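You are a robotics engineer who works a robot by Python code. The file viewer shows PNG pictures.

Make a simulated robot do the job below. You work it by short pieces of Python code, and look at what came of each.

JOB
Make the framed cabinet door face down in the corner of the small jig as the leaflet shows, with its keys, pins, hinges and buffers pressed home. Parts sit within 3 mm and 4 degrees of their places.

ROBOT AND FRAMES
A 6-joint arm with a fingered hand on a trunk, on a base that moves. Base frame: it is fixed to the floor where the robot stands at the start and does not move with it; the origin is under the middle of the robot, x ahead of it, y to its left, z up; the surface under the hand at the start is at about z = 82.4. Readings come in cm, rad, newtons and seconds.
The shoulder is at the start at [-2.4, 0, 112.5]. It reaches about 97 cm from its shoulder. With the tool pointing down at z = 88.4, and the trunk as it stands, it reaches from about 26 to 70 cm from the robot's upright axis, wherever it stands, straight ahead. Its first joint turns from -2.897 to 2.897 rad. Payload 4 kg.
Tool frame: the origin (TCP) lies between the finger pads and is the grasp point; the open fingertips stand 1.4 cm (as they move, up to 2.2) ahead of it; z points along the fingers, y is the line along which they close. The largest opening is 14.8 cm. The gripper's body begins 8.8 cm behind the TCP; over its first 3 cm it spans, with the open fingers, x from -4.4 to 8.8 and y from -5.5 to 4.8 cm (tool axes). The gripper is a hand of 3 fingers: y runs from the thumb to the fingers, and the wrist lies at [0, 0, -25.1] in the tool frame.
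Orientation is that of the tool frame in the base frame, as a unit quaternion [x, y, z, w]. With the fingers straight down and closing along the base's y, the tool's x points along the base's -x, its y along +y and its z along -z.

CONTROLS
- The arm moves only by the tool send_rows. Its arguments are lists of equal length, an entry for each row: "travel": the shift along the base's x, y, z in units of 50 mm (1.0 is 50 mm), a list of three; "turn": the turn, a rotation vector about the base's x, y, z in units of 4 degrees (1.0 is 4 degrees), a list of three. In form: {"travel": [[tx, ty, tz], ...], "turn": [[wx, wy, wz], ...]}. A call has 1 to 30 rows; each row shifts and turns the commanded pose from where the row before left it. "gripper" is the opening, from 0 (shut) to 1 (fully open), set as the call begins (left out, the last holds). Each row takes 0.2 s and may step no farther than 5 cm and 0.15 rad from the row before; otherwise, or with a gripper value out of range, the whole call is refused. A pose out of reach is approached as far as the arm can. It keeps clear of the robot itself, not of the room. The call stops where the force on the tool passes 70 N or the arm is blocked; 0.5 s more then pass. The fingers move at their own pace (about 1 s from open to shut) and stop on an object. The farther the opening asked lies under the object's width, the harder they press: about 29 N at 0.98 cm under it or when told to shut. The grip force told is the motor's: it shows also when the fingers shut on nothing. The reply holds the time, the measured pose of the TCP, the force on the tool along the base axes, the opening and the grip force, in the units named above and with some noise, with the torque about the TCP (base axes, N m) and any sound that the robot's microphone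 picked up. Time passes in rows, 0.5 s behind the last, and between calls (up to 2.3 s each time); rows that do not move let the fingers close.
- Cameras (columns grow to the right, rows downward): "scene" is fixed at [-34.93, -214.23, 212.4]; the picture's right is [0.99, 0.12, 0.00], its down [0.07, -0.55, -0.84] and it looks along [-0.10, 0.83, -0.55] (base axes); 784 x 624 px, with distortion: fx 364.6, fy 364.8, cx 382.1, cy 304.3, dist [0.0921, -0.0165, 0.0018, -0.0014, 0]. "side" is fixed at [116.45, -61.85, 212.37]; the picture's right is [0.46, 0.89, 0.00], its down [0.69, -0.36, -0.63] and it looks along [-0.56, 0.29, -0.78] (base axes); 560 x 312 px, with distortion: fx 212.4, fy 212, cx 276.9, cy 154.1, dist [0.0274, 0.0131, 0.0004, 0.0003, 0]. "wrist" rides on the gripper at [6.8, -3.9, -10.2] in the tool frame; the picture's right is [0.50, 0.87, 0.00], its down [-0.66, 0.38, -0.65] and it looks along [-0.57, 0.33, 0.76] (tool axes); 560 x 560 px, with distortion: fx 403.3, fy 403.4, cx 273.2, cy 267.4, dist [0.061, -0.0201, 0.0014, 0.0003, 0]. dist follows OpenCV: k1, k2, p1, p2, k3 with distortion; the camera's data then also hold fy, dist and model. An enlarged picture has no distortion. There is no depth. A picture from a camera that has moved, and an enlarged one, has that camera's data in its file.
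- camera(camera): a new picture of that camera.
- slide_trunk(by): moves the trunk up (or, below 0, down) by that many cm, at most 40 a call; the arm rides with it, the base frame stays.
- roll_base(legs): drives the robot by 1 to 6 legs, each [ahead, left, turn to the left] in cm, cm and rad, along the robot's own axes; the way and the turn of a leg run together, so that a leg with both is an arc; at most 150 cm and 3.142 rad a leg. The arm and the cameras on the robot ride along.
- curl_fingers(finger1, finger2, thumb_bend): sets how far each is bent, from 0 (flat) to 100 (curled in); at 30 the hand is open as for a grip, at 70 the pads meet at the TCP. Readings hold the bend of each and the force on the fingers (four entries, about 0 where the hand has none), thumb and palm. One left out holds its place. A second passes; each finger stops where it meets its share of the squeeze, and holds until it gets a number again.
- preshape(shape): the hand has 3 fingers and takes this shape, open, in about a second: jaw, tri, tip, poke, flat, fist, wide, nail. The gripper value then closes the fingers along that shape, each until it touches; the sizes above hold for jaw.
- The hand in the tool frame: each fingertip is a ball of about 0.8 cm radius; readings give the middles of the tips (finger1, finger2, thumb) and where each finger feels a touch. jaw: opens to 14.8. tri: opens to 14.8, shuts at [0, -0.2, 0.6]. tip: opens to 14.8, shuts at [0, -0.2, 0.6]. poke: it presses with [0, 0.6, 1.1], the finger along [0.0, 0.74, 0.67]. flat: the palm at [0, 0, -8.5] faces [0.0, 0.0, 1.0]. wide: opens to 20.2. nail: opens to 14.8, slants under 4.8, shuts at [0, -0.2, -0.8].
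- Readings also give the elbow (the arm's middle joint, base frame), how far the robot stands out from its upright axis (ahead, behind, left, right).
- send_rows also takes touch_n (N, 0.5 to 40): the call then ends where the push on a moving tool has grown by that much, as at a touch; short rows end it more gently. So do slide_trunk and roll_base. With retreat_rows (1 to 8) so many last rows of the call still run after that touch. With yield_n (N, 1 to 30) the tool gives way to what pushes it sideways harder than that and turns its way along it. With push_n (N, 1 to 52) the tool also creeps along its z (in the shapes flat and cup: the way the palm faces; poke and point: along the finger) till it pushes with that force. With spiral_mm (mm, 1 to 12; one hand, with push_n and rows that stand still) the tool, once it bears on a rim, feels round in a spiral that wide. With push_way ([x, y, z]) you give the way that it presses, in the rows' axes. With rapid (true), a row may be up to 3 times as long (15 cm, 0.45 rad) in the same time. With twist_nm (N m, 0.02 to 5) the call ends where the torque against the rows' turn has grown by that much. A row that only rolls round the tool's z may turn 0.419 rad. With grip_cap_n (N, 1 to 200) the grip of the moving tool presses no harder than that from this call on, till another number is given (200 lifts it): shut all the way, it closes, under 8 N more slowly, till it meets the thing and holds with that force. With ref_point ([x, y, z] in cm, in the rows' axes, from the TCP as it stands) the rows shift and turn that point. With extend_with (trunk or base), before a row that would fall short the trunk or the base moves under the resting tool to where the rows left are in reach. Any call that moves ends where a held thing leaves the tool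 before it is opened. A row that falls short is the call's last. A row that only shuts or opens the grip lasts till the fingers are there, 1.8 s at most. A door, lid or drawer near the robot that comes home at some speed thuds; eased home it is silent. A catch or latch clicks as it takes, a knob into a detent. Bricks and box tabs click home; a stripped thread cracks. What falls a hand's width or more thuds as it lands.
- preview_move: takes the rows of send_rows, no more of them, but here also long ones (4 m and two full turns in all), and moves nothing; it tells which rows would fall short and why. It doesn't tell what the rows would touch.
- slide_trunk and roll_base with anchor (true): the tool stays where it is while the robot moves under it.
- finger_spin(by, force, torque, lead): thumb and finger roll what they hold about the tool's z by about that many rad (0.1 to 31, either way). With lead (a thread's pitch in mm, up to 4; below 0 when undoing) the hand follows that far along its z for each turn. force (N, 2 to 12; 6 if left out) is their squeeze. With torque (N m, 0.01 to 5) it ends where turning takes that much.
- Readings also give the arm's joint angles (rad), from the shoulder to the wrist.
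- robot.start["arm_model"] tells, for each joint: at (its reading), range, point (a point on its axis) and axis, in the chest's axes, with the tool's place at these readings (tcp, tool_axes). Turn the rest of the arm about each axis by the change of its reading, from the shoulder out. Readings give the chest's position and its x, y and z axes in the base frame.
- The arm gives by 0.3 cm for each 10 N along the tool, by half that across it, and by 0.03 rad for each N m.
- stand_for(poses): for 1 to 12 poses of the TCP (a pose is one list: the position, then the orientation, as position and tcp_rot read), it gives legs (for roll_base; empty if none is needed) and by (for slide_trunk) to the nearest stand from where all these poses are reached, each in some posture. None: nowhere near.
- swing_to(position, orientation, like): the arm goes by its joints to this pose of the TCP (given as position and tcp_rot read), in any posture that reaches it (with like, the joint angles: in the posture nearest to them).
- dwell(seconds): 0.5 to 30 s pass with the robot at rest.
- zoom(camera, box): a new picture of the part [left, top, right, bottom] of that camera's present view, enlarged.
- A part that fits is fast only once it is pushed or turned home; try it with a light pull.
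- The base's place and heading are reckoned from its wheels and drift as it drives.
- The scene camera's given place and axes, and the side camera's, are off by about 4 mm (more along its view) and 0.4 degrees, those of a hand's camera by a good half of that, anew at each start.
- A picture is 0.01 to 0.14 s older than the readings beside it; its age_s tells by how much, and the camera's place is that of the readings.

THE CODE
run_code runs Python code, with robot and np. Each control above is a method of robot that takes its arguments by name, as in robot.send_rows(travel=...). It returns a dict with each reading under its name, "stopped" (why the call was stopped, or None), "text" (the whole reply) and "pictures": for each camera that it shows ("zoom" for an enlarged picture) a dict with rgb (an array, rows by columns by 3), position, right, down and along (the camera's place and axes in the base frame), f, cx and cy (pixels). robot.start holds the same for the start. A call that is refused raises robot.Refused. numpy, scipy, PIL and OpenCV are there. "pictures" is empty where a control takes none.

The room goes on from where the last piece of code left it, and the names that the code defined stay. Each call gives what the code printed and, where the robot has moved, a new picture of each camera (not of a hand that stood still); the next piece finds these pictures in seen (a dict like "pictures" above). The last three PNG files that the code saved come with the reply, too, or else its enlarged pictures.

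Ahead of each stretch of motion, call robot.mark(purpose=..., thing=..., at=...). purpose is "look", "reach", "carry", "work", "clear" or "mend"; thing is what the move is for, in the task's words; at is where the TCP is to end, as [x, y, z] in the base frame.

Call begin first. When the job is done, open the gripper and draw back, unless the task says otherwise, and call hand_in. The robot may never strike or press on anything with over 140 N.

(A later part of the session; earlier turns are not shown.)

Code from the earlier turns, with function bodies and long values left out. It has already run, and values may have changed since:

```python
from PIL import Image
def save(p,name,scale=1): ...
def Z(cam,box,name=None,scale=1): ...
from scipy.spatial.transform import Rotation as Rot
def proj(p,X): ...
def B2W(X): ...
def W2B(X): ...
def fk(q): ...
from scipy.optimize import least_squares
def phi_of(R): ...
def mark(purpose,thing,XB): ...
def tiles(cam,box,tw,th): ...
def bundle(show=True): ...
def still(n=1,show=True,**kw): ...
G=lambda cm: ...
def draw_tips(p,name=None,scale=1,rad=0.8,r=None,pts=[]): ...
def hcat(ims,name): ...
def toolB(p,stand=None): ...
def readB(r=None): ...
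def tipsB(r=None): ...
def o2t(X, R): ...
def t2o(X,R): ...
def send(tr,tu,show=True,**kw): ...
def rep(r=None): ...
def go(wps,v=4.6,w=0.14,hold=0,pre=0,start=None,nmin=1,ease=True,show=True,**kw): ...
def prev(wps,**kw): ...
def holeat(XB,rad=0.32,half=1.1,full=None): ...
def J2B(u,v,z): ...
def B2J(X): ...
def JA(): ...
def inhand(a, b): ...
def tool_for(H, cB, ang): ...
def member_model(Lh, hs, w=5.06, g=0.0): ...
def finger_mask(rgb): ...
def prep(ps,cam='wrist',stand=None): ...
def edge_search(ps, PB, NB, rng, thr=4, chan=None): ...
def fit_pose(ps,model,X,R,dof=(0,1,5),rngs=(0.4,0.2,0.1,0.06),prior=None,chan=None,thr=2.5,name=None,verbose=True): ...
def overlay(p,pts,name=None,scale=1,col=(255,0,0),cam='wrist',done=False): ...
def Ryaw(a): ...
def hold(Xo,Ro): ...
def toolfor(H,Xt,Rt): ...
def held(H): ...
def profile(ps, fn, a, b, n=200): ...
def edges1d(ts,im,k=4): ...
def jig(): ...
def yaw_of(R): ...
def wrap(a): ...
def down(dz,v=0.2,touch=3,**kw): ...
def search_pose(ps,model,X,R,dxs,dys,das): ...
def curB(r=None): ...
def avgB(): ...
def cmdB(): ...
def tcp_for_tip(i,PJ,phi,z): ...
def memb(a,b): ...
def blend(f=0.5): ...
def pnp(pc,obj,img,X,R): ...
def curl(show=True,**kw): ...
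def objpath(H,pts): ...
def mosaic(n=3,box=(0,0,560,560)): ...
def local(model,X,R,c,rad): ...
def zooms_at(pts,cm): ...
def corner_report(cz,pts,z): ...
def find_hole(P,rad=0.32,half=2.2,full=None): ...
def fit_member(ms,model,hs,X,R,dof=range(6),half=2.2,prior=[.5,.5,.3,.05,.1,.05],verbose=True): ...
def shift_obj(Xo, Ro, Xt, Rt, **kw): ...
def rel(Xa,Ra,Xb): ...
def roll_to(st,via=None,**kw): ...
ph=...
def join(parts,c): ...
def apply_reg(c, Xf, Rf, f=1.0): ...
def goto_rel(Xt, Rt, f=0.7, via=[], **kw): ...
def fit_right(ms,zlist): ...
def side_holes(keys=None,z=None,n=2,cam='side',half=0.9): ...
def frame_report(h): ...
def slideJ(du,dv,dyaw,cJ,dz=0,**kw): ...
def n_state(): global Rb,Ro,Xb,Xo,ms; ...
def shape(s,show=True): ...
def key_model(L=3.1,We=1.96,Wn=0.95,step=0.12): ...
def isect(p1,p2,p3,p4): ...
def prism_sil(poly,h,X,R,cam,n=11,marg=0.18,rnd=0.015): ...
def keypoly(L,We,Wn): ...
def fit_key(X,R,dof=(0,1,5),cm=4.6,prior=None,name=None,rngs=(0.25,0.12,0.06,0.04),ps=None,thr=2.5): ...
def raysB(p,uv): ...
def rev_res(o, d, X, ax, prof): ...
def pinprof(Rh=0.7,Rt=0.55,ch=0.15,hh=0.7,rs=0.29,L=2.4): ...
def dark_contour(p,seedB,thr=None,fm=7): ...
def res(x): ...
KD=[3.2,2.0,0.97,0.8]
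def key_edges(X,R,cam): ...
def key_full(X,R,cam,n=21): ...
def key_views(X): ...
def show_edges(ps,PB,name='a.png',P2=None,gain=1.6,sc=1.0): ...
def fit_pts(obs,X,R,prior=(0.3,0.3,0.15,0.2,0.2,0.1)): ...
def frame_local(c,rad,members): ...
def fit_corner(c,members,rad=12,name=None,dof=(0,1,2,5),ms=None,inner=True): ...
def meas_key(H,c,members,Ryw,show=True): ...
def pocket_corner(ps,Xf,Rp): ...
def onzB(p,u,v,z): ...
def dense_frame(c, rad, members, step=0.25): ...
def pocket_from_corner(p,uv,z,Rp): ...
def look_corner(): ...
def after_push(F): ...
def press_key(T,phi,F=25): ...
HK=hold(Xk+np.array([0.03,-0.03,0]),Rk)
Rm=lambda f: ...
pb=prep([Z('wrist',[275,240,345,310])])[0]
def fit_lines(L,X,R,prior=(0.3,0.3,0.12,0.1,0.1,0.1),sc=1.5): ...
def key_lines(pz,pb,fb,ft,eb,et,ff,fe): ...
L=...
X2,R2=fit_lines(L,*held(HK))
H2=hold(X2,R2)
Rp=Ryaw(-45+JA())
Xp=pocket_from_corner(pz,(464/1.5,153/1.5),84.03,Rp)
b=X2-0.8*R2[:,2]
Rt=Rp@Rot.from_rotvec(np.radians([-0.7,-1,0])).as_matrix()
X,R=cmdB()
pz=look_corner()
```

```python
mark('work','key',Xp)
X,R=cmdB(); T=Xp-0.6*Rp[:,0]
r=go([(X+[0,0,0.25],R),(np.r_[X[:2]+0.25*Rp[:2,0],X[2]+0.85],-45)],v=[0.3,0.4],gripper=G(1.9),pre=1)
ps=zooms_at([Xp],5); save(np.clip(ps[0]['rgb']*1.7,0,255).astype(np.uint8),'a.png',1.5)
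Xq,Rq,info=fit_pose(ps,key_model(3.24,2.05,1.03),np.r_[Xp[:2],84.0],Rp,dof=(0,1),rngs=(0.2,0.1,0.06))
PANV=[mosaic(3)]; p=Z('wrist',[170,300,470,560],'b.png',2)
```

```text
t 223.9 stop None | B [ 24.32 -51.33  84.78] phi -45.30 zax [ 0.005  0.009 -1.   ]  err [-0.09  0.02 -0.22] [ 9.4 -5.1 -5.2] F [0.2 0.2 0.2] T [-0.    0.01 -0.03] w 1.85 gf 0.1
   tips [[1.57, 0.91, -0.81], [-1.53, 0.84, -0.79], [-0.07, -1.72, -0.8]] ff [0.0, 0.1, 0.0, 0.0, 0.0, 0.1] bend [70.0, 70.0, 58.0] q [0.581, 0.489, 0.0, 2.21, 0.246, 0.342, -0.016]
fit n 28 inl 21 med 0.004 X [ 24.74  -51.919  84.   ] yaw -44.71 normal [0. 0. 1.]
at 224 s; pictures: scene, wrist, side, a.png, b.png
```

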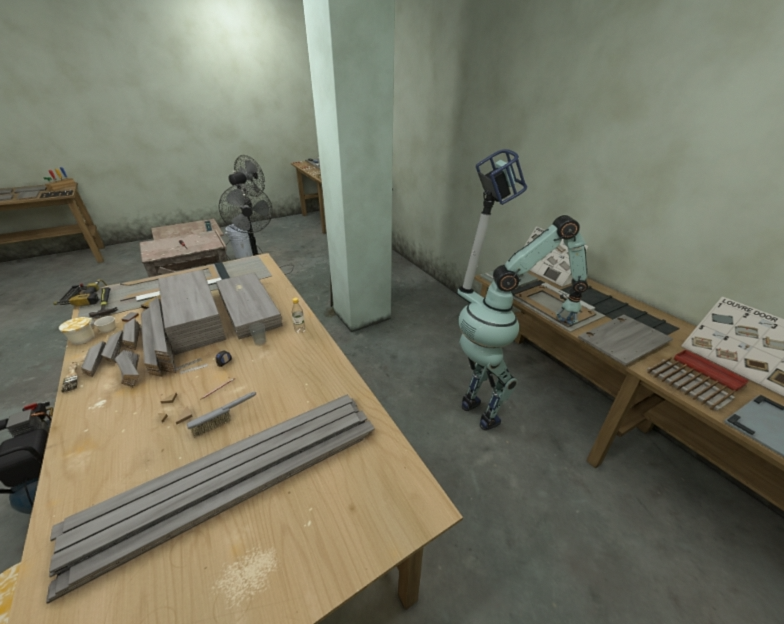

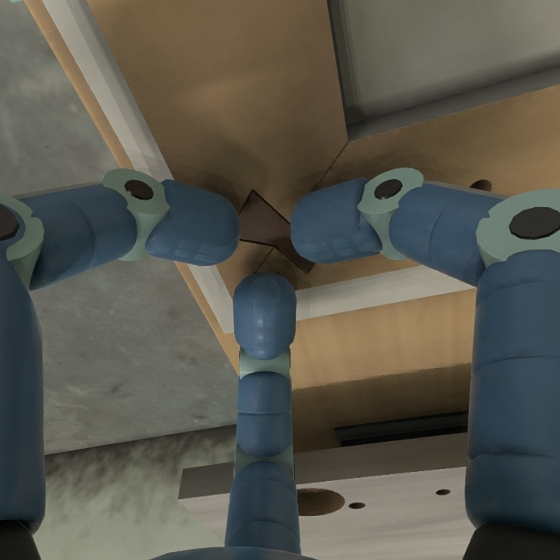

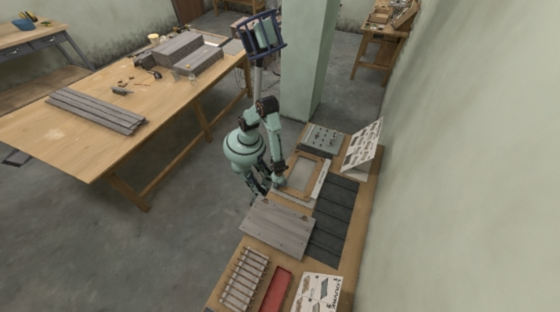

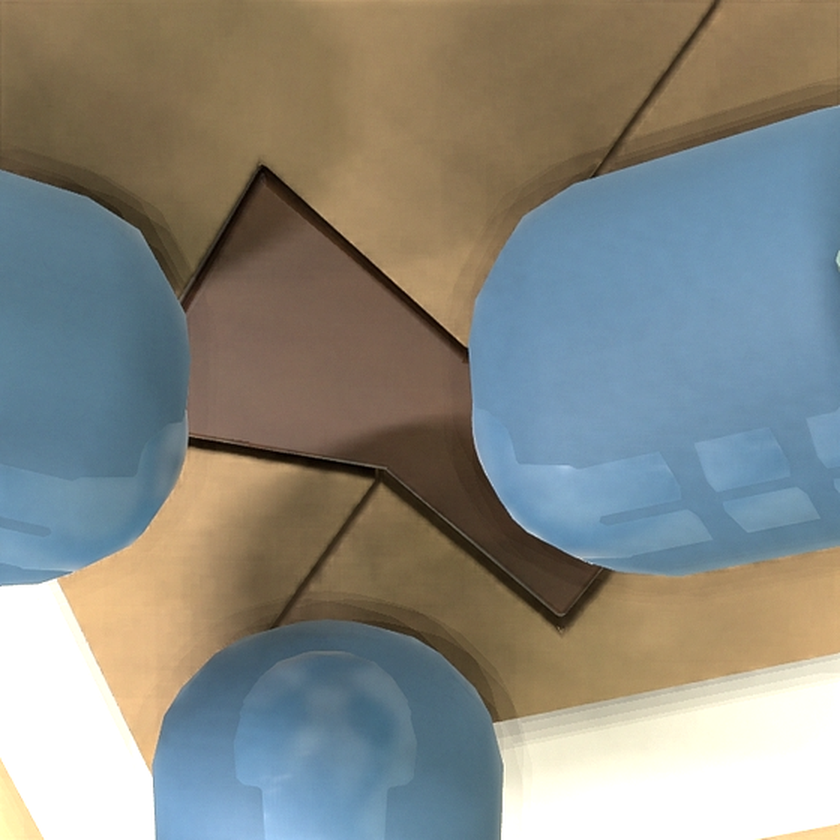

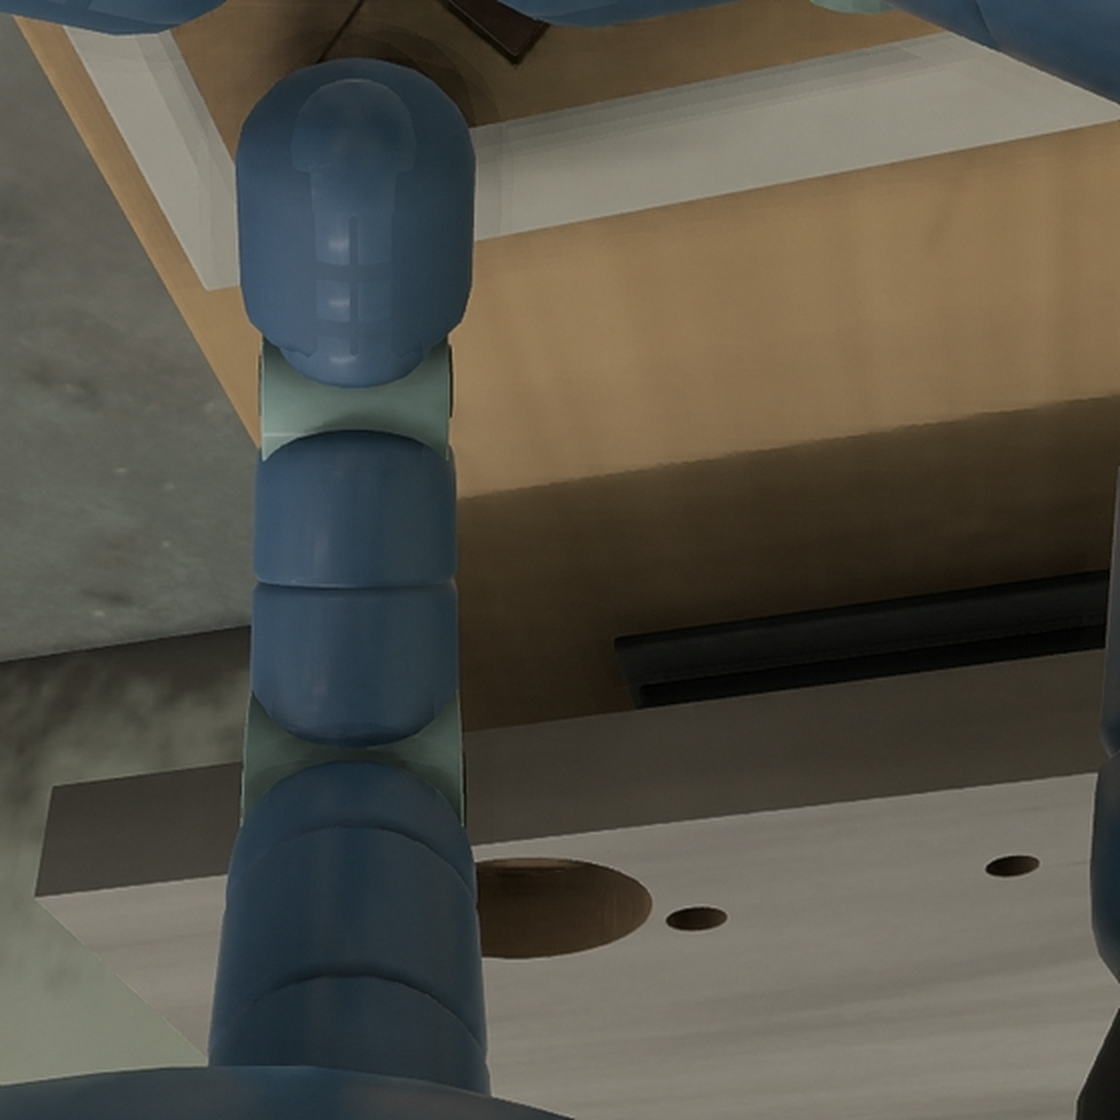

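```python
r=press_key(Xq-0.6*Rq[:,0],-45)
Tq=W2B(r['ft_torque']); Fz=W2B(r['force'])[2]; print('contact offset',-Tq[1]/Fz*100,Tq[0]/Fz*100)
assert np.hypot(*Tq[:2])/Fz<0.009
mark('reach','key',[33.65,5.7,83.95])
X,R=cmdB()
r=go([(np.r_[X[:2],85.3],R)],v=1.2,ease=False,show=False)
r=go([([26.0,-48,87],-43),([31,-25,87.2],-25),([33.6,5.7,86.8],-3)],v=[2.5,4.6,4.6],gripper=G(4.6),hold=1)
blend(0.8)
Xk,Rk,info=fit_key(np.array([33.0,5.8,84.38]),Ryaw(-3),dof=(0,1,5),cm=6,rngs=(0.4,0.3,0.2,0.12,0.06,0.04),name='a.png')
```

```text
t 225.0 stop None | B [ 24.36 -51.44  84.4 ] phi -44.79 zax [ 0.002  0.    -1.   ]  err [0.04 0.06 0.06] [ 0.3 -1.6  3.7] F [ 0.2 -0.4 -0.6] T [ 0.02  0.03 -0.01] w 0.02 gf 16.4
   tips [[0.69, 0.4, -0.69], [-0.7, 0.45, -0.67], [-0.01, -0.66, -0.76]] ff [0.0, 0.0, 0.1, 0.2, 0.1, 0.0] bend [74.0, 74.0, 64.0] q [0.578, 0.501, 0.0, 2.203, 0.223, 0.333, 0.0]
t 227.1 stop None | B [ 24.35 -51.49  83.81] phi -44.79 zax [ 0.006 -0.005 -1.   ]  F [-1.1  1.8 26.4] T [-0.06 -0.    0.01] w 0.02 gf 28.8
   tips [[0.48, 0.3, -0.95], [-0.52, 0.29, -0.87], [-0.01, -0.58, -0.92]] ff [0.1, 67.1, 0.1, 0.0, 0.0, 0.0] bend [76.0, 76.0, 84.0] q [0.576, 0.518, 0.0, 2.203, 0.234, 0.312, -0.009]
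   >> mean force: [-1.76, 0.34, 20.4]
   >> touch: [-, [-0.19, 0.15, -0.35], -]
contact offset 0.007871495879431988 -0.24241482003053075
t 231.4 stop None | B [33.34  5.67 87.  ] phi -3.09 zax [-0.004 -0.01  -1.   ]  err [-0.26 -0.03  0.2 ] [-9.9  4.1 -1.5] F [0.8 0.  0.3] T [0. 0. 0.] w 4.75 gf 0.0
   tips [[2.73, 1.62, -0.76], [-2.65, 1.56, -0.79], [-0.01, -3.1, -0.87]] ff [0.0, 0.1, 0.0, 0.0, 0.1, 0.1] bend [61.0, 61.0, 50.0] q [-0.707, 0.712, 0.0, 1.611, -0.136, 0.733, 0.864]
fit n 36 inl 36 med 0.002 X [32.982  5.688 84.38 ] yaw -6.27 normal [0. 0. 1.]
at 231 s; pictures: scene, wrist, side, a.png
```

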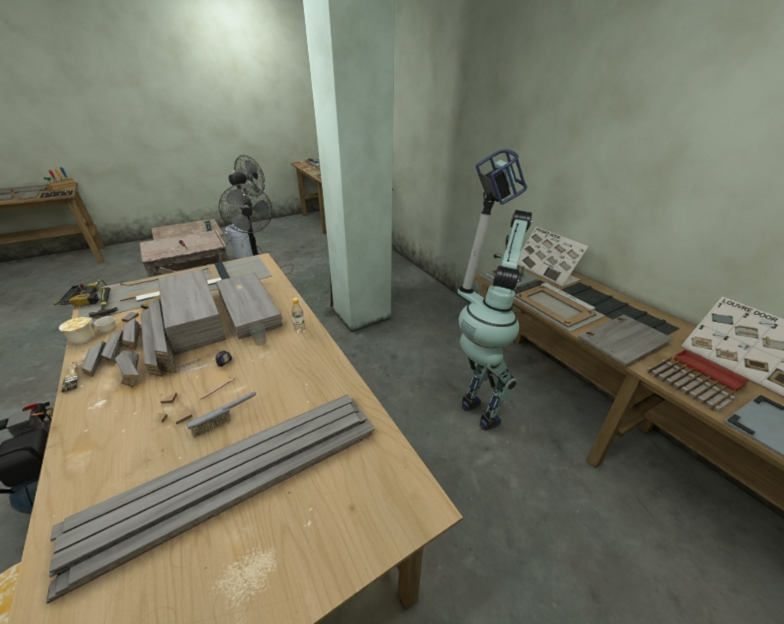

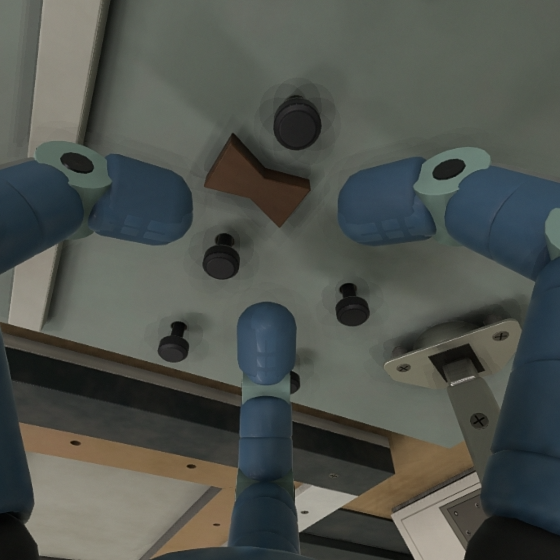

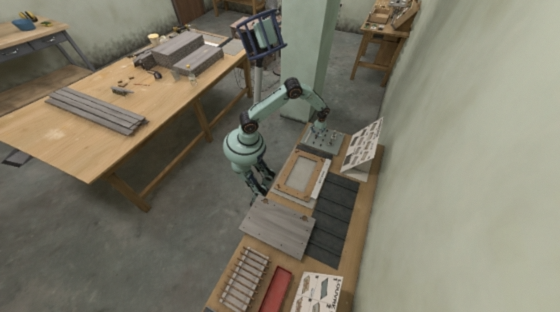

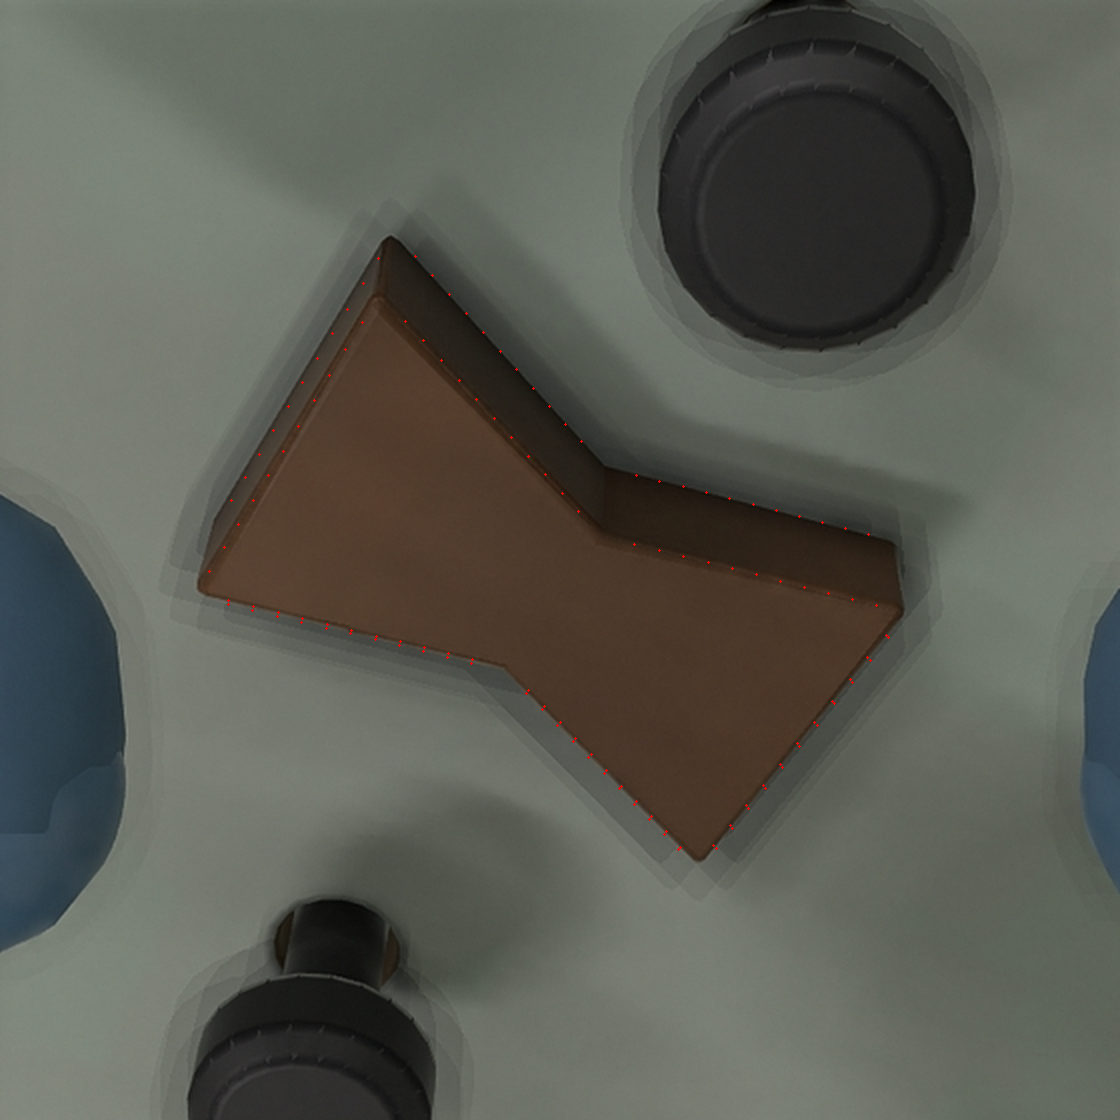

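```python
PP=dict(Rh=0.7,Rt=0.53,ch=0.17,hh=0.6,rs=0.29)
def fit_pin(X0,zfix=85.3,thr=62,cm=3.4,ret=False):
    p=zooms_at([X0-[0,0,0.6]],cm)[0]; c=dark_contour(p,X0-[0,0,0.3],thr=thr)[::3]; o,d=raysB(p,c)
    def res(x):
        X=np.r_[x[:2],zfix if zfix else x[2]]; e,s=rev_res(o,d,X,np.array([0,0,-1.]),pinprof(L=1.7,**PP)+[(1.701,0.41),(1.702,0.41)]); return e/0.01
    x0=np.array(X0[:2] if zfix else X0,float); s=least_squares(res,x0,loss='soft_l1',diff_step=1e-5,x_scale=0.1); s=least_squares(res,s.x,loss='cauchy',diff_step=1e-5,x_scale=0.1)
    print('pin',s.x.round(2),'med %.3f'%(np.median(abs(s.fun))*0.01),len(c)); return np.r_[s.x[:2],zfix if zfix else s.x[2]]
pa_=fit_pin(np.array([33,8.63,85.3])); pb_=fit_pin(np.array([33,2.66,85.3]))
T=np.array([Xk[0]+0.72,(pa_[1]+pb_[1])/2+0.04,83.58+0.35]); phi=-2.5
for P,a in ((pa_,phi+60),(pb_,phi-60)):
    d=P-T; print('lateral',abs(d[0]*np.sin(np.radians(a))-d[1]*np.cos(np.radians(a))))
print(T)
```

```text
pin [32.99  8.48] med 0.005 259
pin [33.02  2.41] med 0.006 281
lateral 2.207691647286828
lateral 2.0240327612886277
[33.70226602  5.48357994 83.93      ]
at 231 s; pictures: 1596_zoom.png, 1598_zoom.png
```

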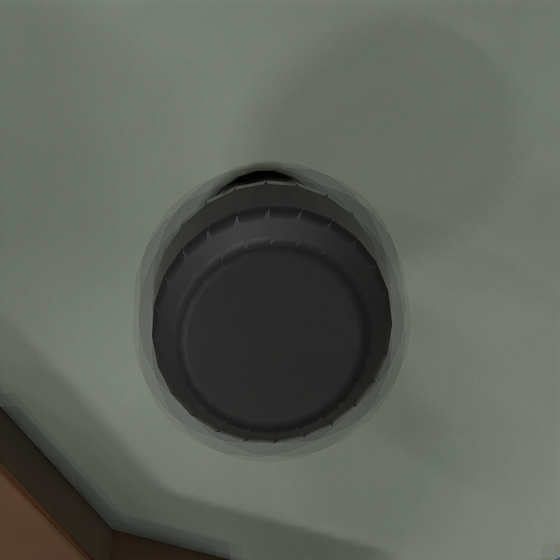

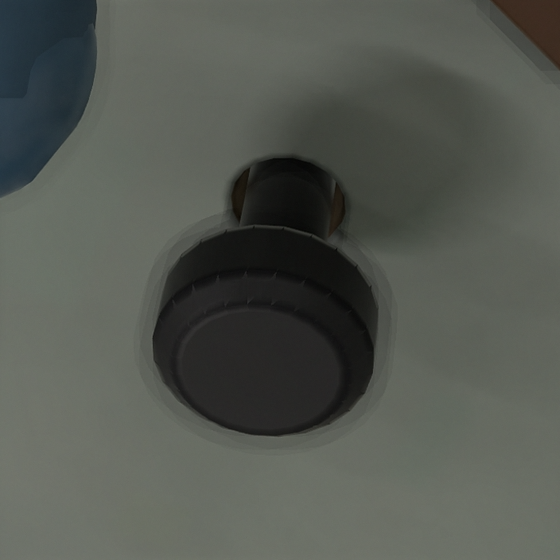

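```python
r=goto_rel([33.68,5.62,84.05],-3.7,v=0.9,f=0.8,hold=1)
Xk,Rk,info=fit_key(Xk,Rk,dof=(0,1,2,5),cm=5.5,name='a.png')
print('in hand',hold(Xk,Rk)[0].round(2))
```

```text
t 232.7 stop None | B [34.03  5.73 84.09] phi -3.67 zax [ 0.004  0.008 -1.   ]  err [0.32 0.09 0.09] [ 6.7 -3.3  0.3] F [0.  0.9 0.3] T [ 0.01 -0.01  0.02] w 4.75 gf 0.0
   tips [[2.73, 1.62, -0.76], [-2.65, 1.56, -0.79], [-0.01, -3.1, -0.87]] ff [0.0, 0.0, 0.0, 0.1, 0.0, 0.0] bend [61.0, 61.0, 50.0] q [-0.693, 0.764, 0.0, 1.606, -0.133, 0.668, 0.86]
fit n 38 inl 38 med 0.001 X [33.23   5.798 84.326] yaw -5.97 normal [0. 0. 1.]
in hand [ 0.02 -0.8  -0.24]
at 233 s; pictures: scene, wrist, side, a.png
```

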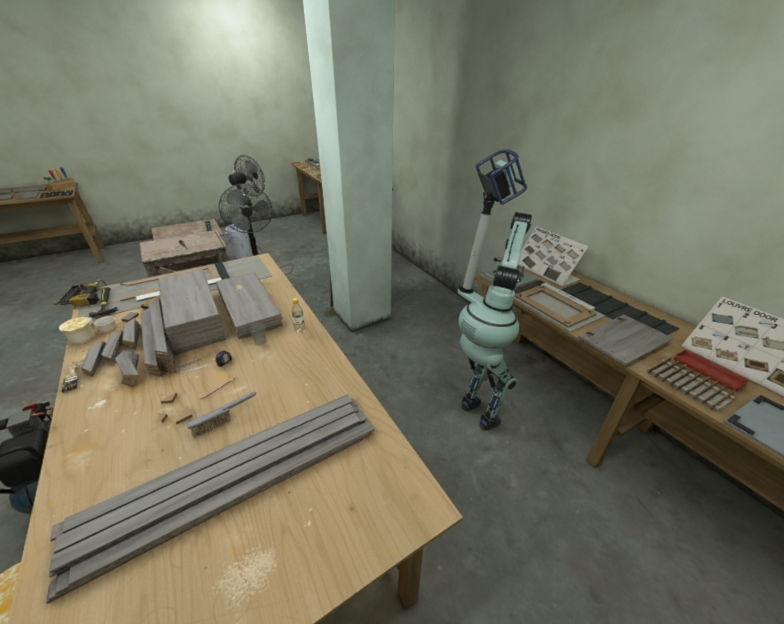

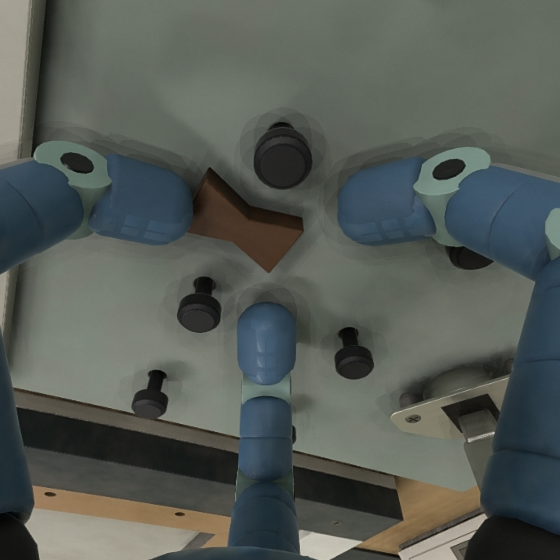

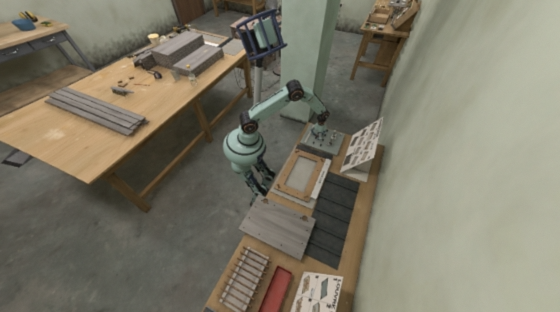

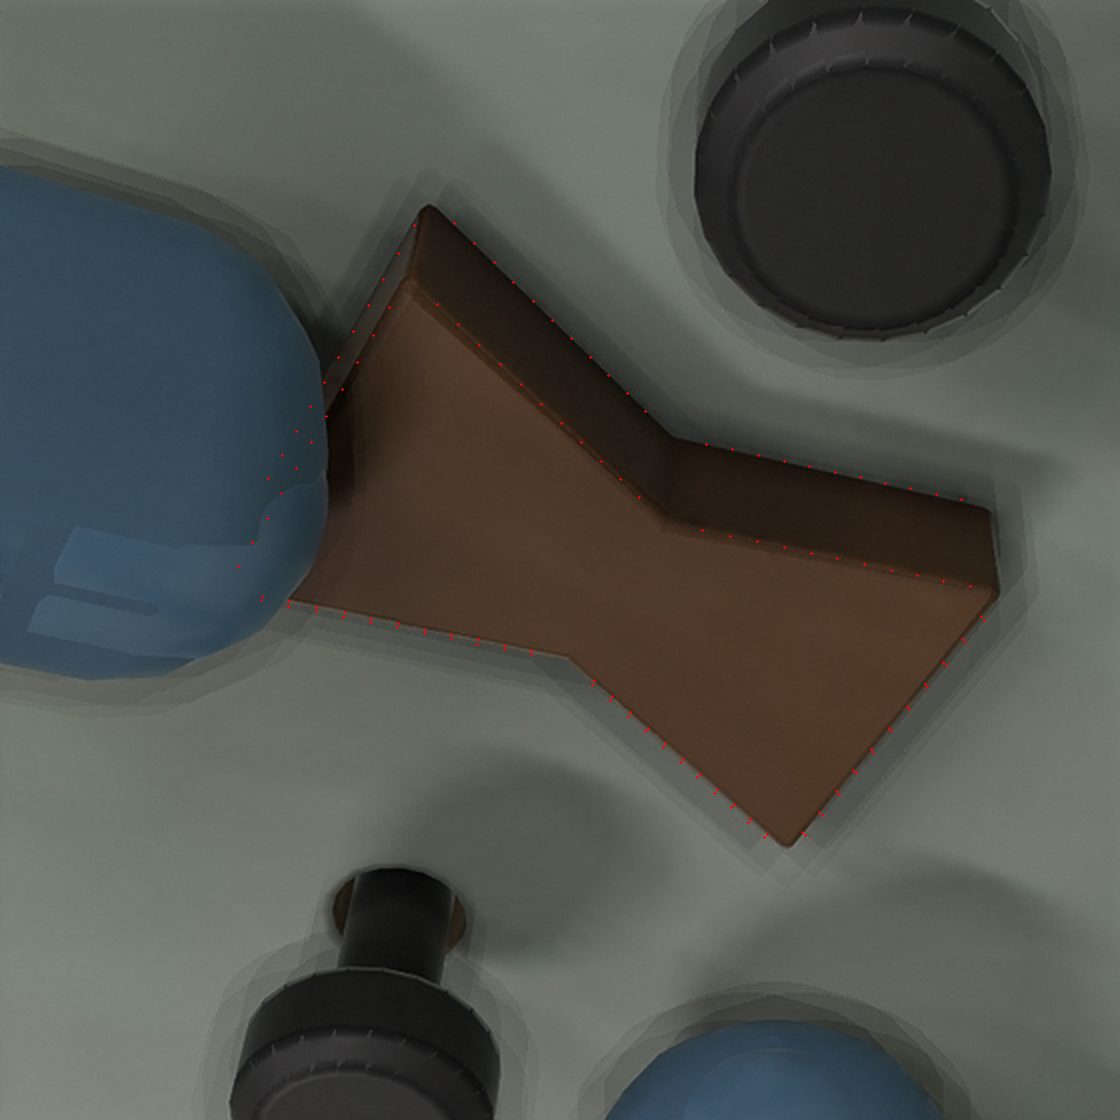

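```python
X,R=cmdB()
r=go([(X+[0,0,-0.22],R)],v=0.25,ease=False,hold=1,show=False)
r=still(7,gripper=0,grip_cap_n=6)
p=Z('wrist',[190,170,390,370]); save(np.clip(p['rgb']*1.4,0,255).astype(np.uint8),'a.png',1.5)
```

```text
t 235.6 stop None | B [33.86  5.51 83.93] phi -3.60 zax [ 0.003  0.008 -1.   ]  err [ 0.15 -0.13  0.15] [ 6.7 -2.6  1.5] F [-0.3 -1.2  0.5] T [0.01 0.02 0.02] w 1.4 gf 5.7
   tips [[1.27, 0.57, -0.92], [-1.04, 0.51, -0.79], [0.02, -1.49, -1.08]] ff [4.1, 5.2, 0.1, 0.0, 1.9, 0.0] bend [72.0, 73.0, 59.0] q [-0.693, 0.766, 0.0, 1.609, -0.133, 0.661, 0.86]
   >> mean force: [-0.31, 0.08, 0.19]
   >> touch: [[0.62, 0.74, -0.21], [-0.44, 0.61, -0.2], [-0.24, -0.96, -0.4]]
at 236 s; pictures: scene, wrist, side, a.png
```

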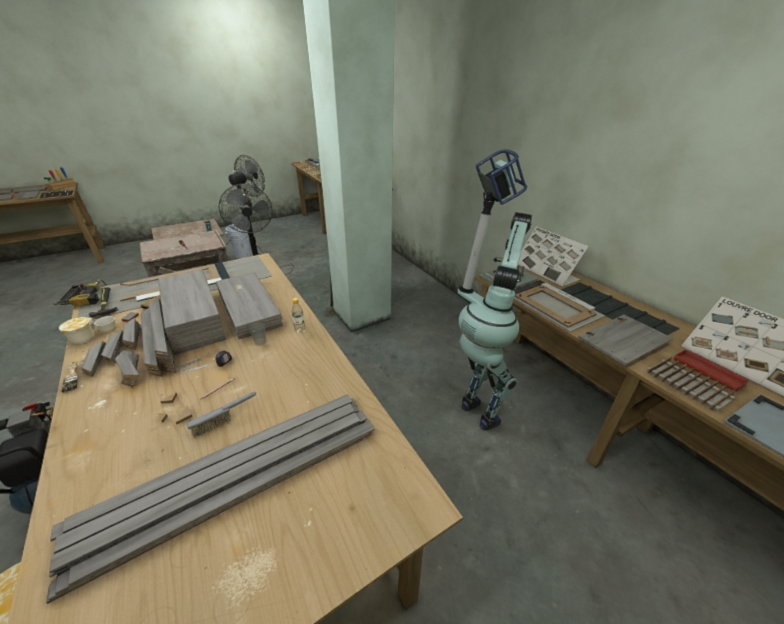

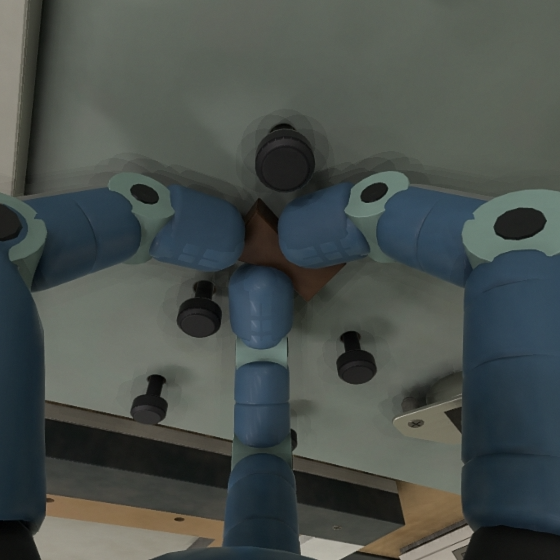

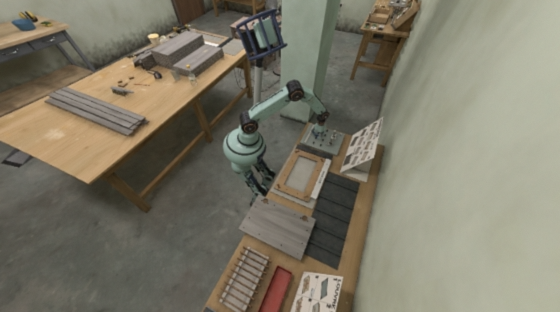

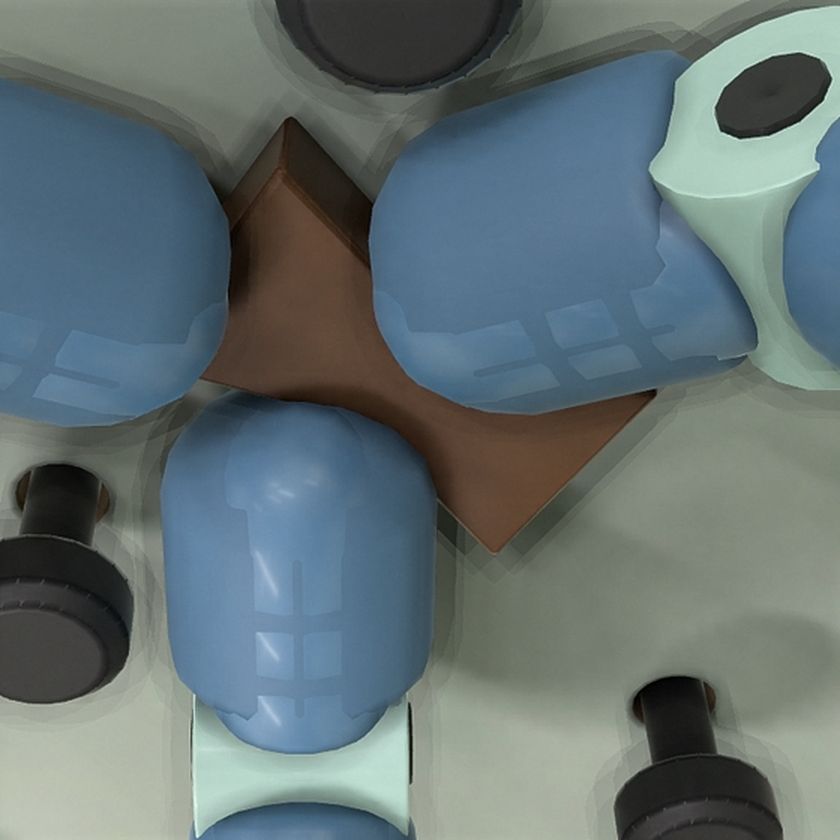

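```python
Xk2,Rk2,info=fit_key(curB()[0]+curB()[1]@np.array([0,0.75,-0.45]),Ryaw(-9),dof=(0,1,5),cm=5,rngs=(0.2,0.1,0.06,0.04))
HK=hold(Xk2-[0,0,0.15],Rk2); print(HK[0])
Pc=J2B(2.52,37.1,84.02); Ryw=Ryaw(45+JA())
Xt,Rt=toolfor(HK,Pc+[0,0,0.8+0.65],Ryw)
mark('carry','key',Xt-[0,0,0.9])
X,R=cmdB()
r=go([(X+[0,0,1.0],R)],v=0.5,ease=False)
assert min(r['finger forces'][0],r['finger forces'][1],r['finger forces'][4])>0.8
ph=phi_of(Rt)
r=go([(X+[0,0,2.8],R),([36,-12,86.8],12),(Xt+[-0.4,2,1.0],ph-1),(Xt,ph)],v=[1.2,4,4,1.3],hold=1)
pz=prep([Z('wrist',[225,180,295,250])])[0]; pb=prep([Z('wrist',[275,240,345,310])])[0]
Image.fromarray(np.clip(np.hstack([pz['rgb'],pb['rgb']])*2.0,0,255).astype(np.uint8)).resize((1680,840),Image.LANCZOS).save('a.png')
```

```text
fit n 11 inl 11 med 0.001 X [34.731  5.346 84.379] yaw -6.86 normal [0. 0. 1.]
[-0.10294259  0.87647932 -0.30048816]
t 236.5 stop None | B [34.02  5.77 84.8 ] phi -3.73 zax [ 0.004  0.008 -1.   ]  err [0.31 0.13 0.02] [ 6.8 -3.5 -0.6] F [0.3 1.  0.1] T [-0.01 -0.02 -0.02] w 1.39 gf 5.4
   tips [[1.27, 0.57, -0.92], [-1.04, 0.51, -0.79], [0.02, -1.49, -1.08]] ff [5.0, 6.1, 0.0, 0.0, 0.6, 0.1] bend [72.0, 73.0, 59.0] q [-0.693, 0.749, 0.0, 1.607, -0.129, 0.679, 0.857]
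   >> touch: [[0.58, 0.69, -0.22], [-0.43, 0.6, -0.17], [-0.34, -0.96, -0.29]]
Traceback (most recent call last):
  File "code135", line 8, in <module>
    assert min(r['finger forces'][0],r['finger forces'][1],r['finger forces'][4])>0.8
           ^^^^^^^^^^^^^^^^^^^^^^^^^^^^^^^^^^^^^^^^^^^^^^^^^^^^^^^^^^^^^^^^^^^^^^^^^^
AssertionError
at 236 s; pictures: scene, wrist, side, 1614_zoom.png
```

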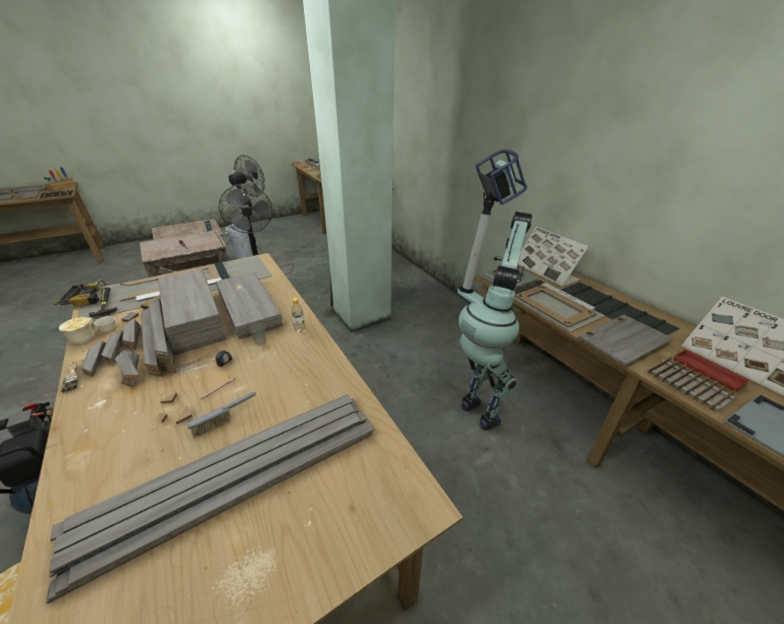

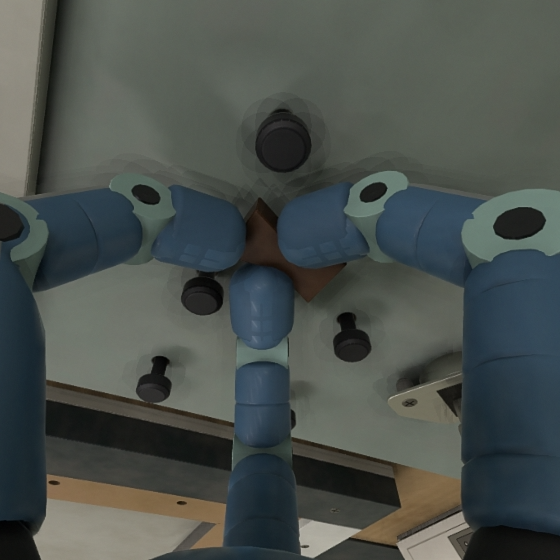

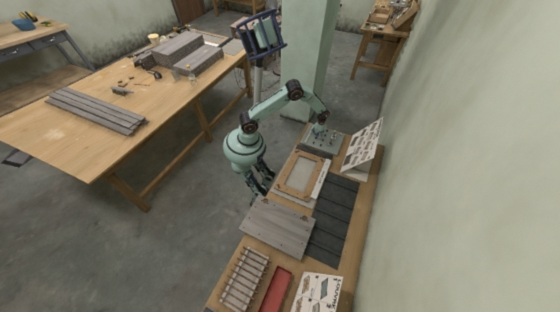

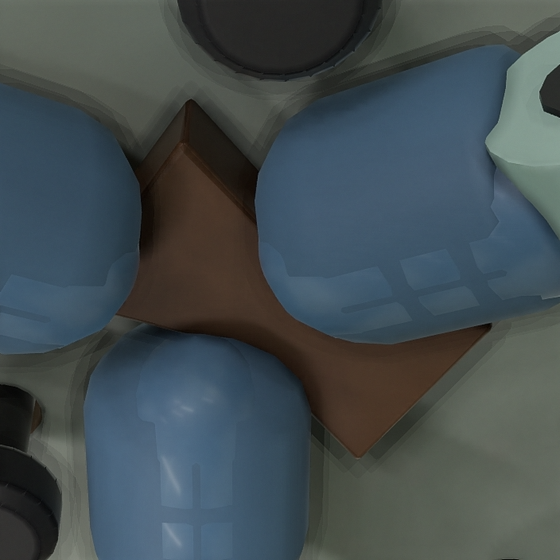

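```python
ph=phi_of(Rt)
r=go([(X+[0,0,2.8],R),([36,-12,86.8],12),(Xt+[-0.4,2,1.0],ph-1),(Xt,ph)],v=[1.2,4,4,1.3],hold=1)
pz=prep([Z('wrist',[225,180,295,250])])[0]; pb=prep([Z('wrist',[275,240,345,310])])[0]
Image.fromarray(np.clip(np.hstack([pz['rgb'],pb['rgb']])*2.0,0,255).astype(np.uint8)).resize((1680,840),Image.LANCZOS).save('a.png')
```

```text
t 240.6 stop None | B [ 44.28 -52.14  85.15] phi 48.26 zax [-0.004 -0.001 -1.   ]  err [ 0.03 -0.15 -0.02] [-0.7  4.4 -5. ] F [-0.5 -0.5  0.3] T [-0.02  0.03  0.01] w 1.38 gf 6.0
   tips [[1.27, 0.57, -0.92], [-1.1, 0.46, -0.97], [0.02, -1.49, -1.08]] ff [6.0, 4.7, 0.0, 0.1, 1.0, 0.0] bend [72.0, 73.0, 59.0] q [0.398, 0.764, 0.0, 1.517, 0.073, 0.744, -1.288]
   >> touch: [[0.56, 0.65, -0.28], [-0.36, 0.66, -0.21], [-0.53, -1.02, -0.33]]
at 241 s; pictures: scene, wrist, side, a.png
```

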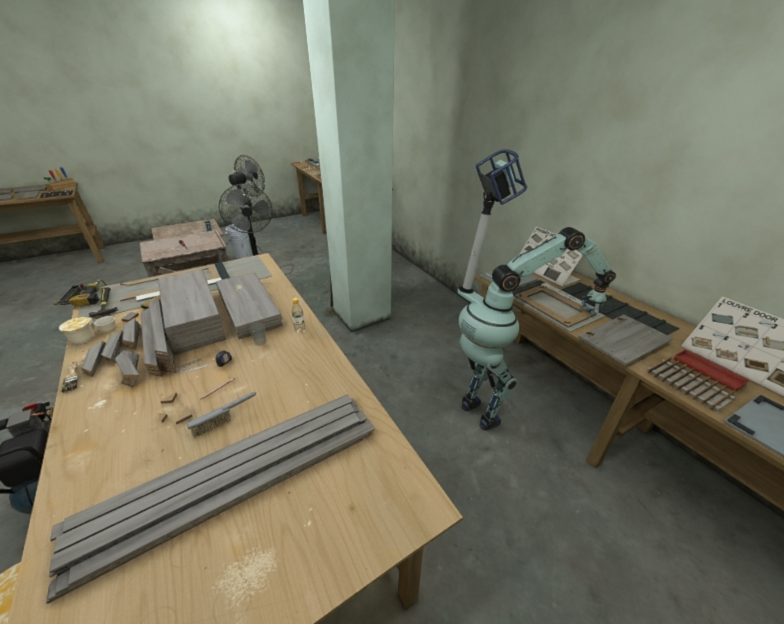

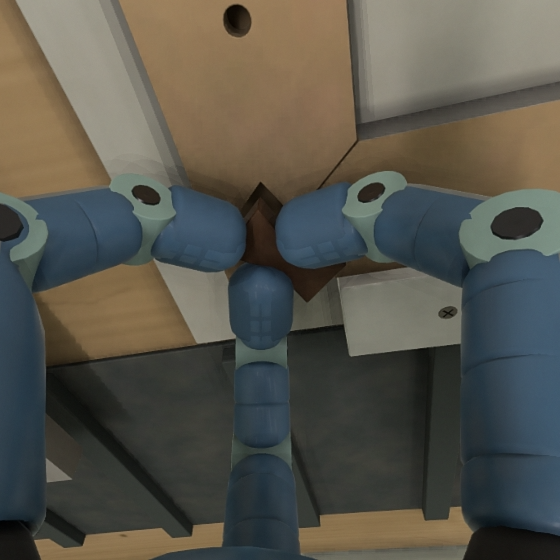

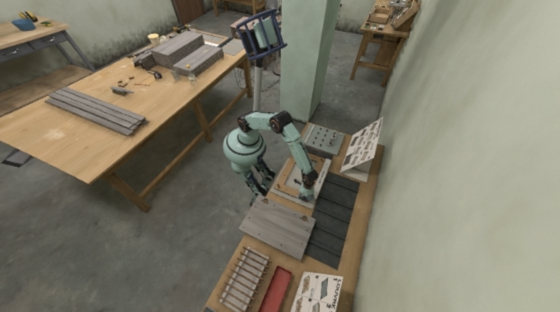

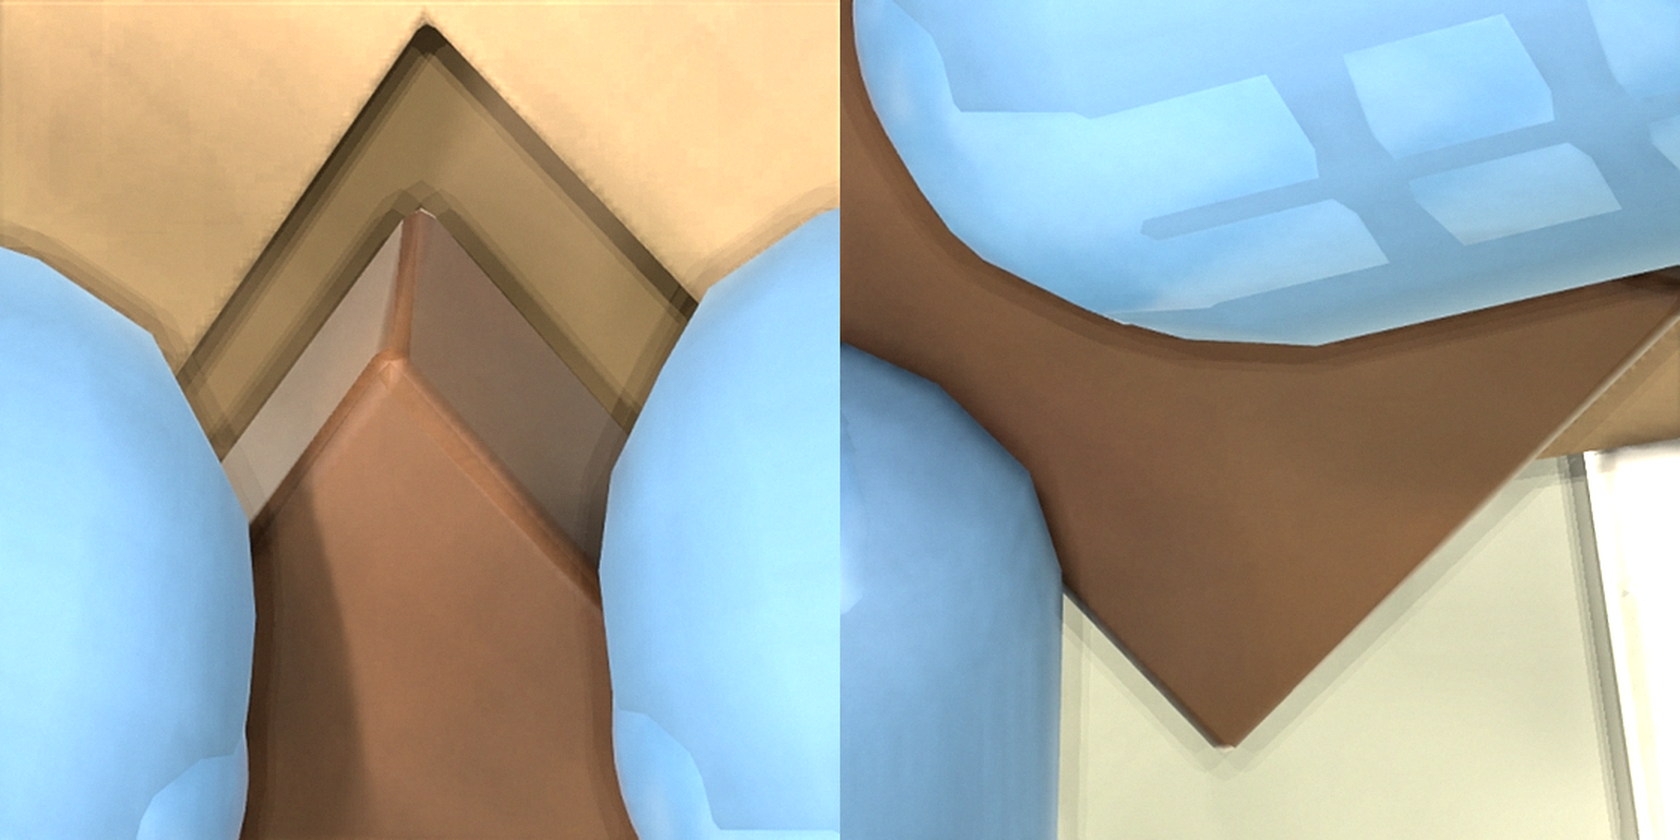

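```python
L=key_lines(pz,pb,[(440,222),(620,422)],[(410,360),(597,573)],[(402,221),(225,458)],[(378,356),(252,520)],[(223,592),(373,744)],[(398,745),(830,325)])
X2,R2=fit_lines(L,*held(HK)); H2=hold(X2,R2); print(X2,yaw_of(R2),R2[:,2],H2[0])
Rp=Ryaw(45+JA()); Xp=pocket_from_corner(pz,(426/1.5,15/1.5),84.03,Rp); b=X2-0.8*R2[:,2]
print(Xp,(Rp.T@(b-Xp)).round(3),np.degrees(Rot.from_matrix(Rp.T@R2).as_rotvec()).round(1))
p=prep([Z('wrist',[290,110,390,210])])[0]; save(np.clip(p['rgb']*1.6,0,255).astype(np.uint8),'a.png',1.5)
ms=mosaic(3); m=dense_frame(Pc,14,None)
Xf,Rf,info=fit_pose(ms,m,Xp,np.eye(3),dof=(0,1,2,5),rngs=(0.2,0.12,0.08),prior=[.4,.4,.2,.01,.01,.01],thr=1.5); print(info['sd'].round(3))
```

```text
res px [-2.2  0.9  1.2  0.   0.8 -0.5  0.4 -1.3  1.3 -1.4  0.3 -1. ] sd [0.016 0.005 0.023 0.007 0.005 0.002]
[ 44.81466351 -51.6263953   85.71048142] 44.5922053363654 [-0.06778831 -0.05709744  0.99606456] [-0.05575102  0.73549763 -0.56612762]
[ 44.87462144 -51.54786537  84.03      ] [-0.027 -0.019  0.884] [-0.4 -5.1 -0.7]
fit n 62 inl 62 med 0.002 X [ 44.901 -51.604  84.005] yaw 0.08 normal [0. 0. 1.]
[0.005 0.005 0.008 0.001]
at 241 s; pictures: a.png
```

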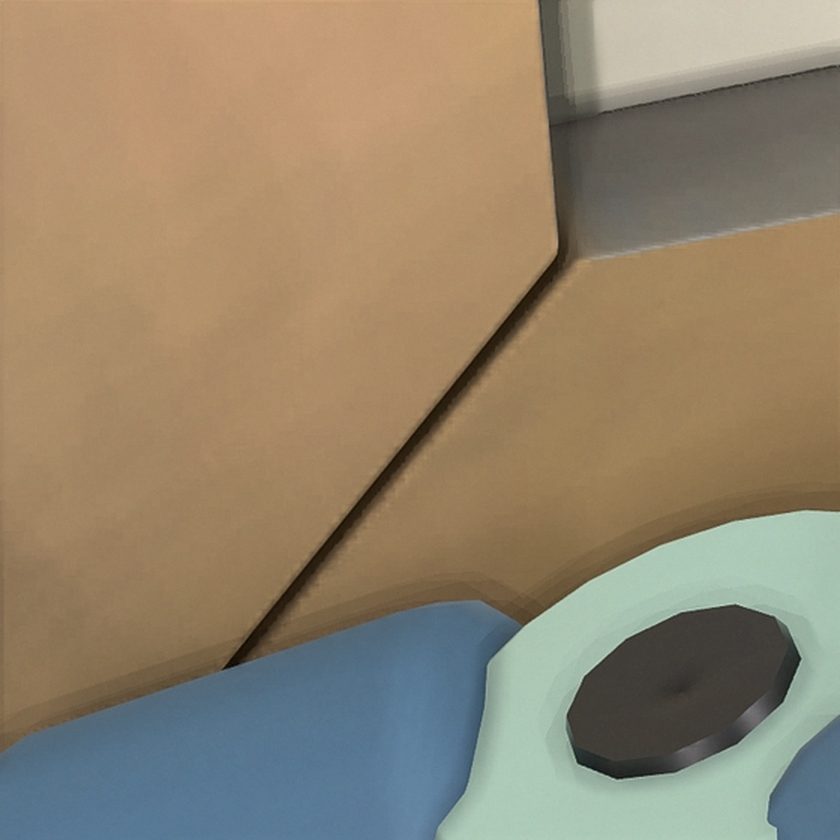

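```python
Xp=pocket_from_corner(pz,(426/1.5,15/1.5),84.0,Rp)+0.02*Rp[:,0]
Rt=Rp@Rot.from_rotvec(np.radians([0,-1.2,0])).as_matrix()
r=shift_obj(b,R2,Xp+[0,0,0.2],Rt,v=0.25,w=0.03,hold=1)
pz=look_corner(); print(held(H2)[0]-0.8*held(H2)[1][:,2])
```

```text
t 242.0 stop None | B [ 44.51 -51.99  84.68] phi 49.23 zax [-0.056 -0.043 -0.998]  err [ 0.2  -0.05  0.18] [ 0.5  3.9 -1.3] F [-0.3  0.6  0.5] T [-0.01 -0.03 -0.02] w 1.32 gf 6.3
   tips [[1.27, 0.57, -0.92], [-1.13, 0.51, -0.76], [0.09, -1.52, -0.91]] ff [5.9, 4.7, 0.0, 0.0, 1.0, 0.0] bend [72.0, 73.0, 59.0] q [0.37, 0.794, 0.0, 1.473, -0.017, 0.789, -1.211]
   >> touch: [[0.54, 0.67, -0.27], [-0.42, 0.65, -0.25], [-0.39, -1.04, -0.32]]
[ 45.07606463 -51.43811237  84.39716129]
at 242 s; pictures: scene, wrist, side, a.png
```

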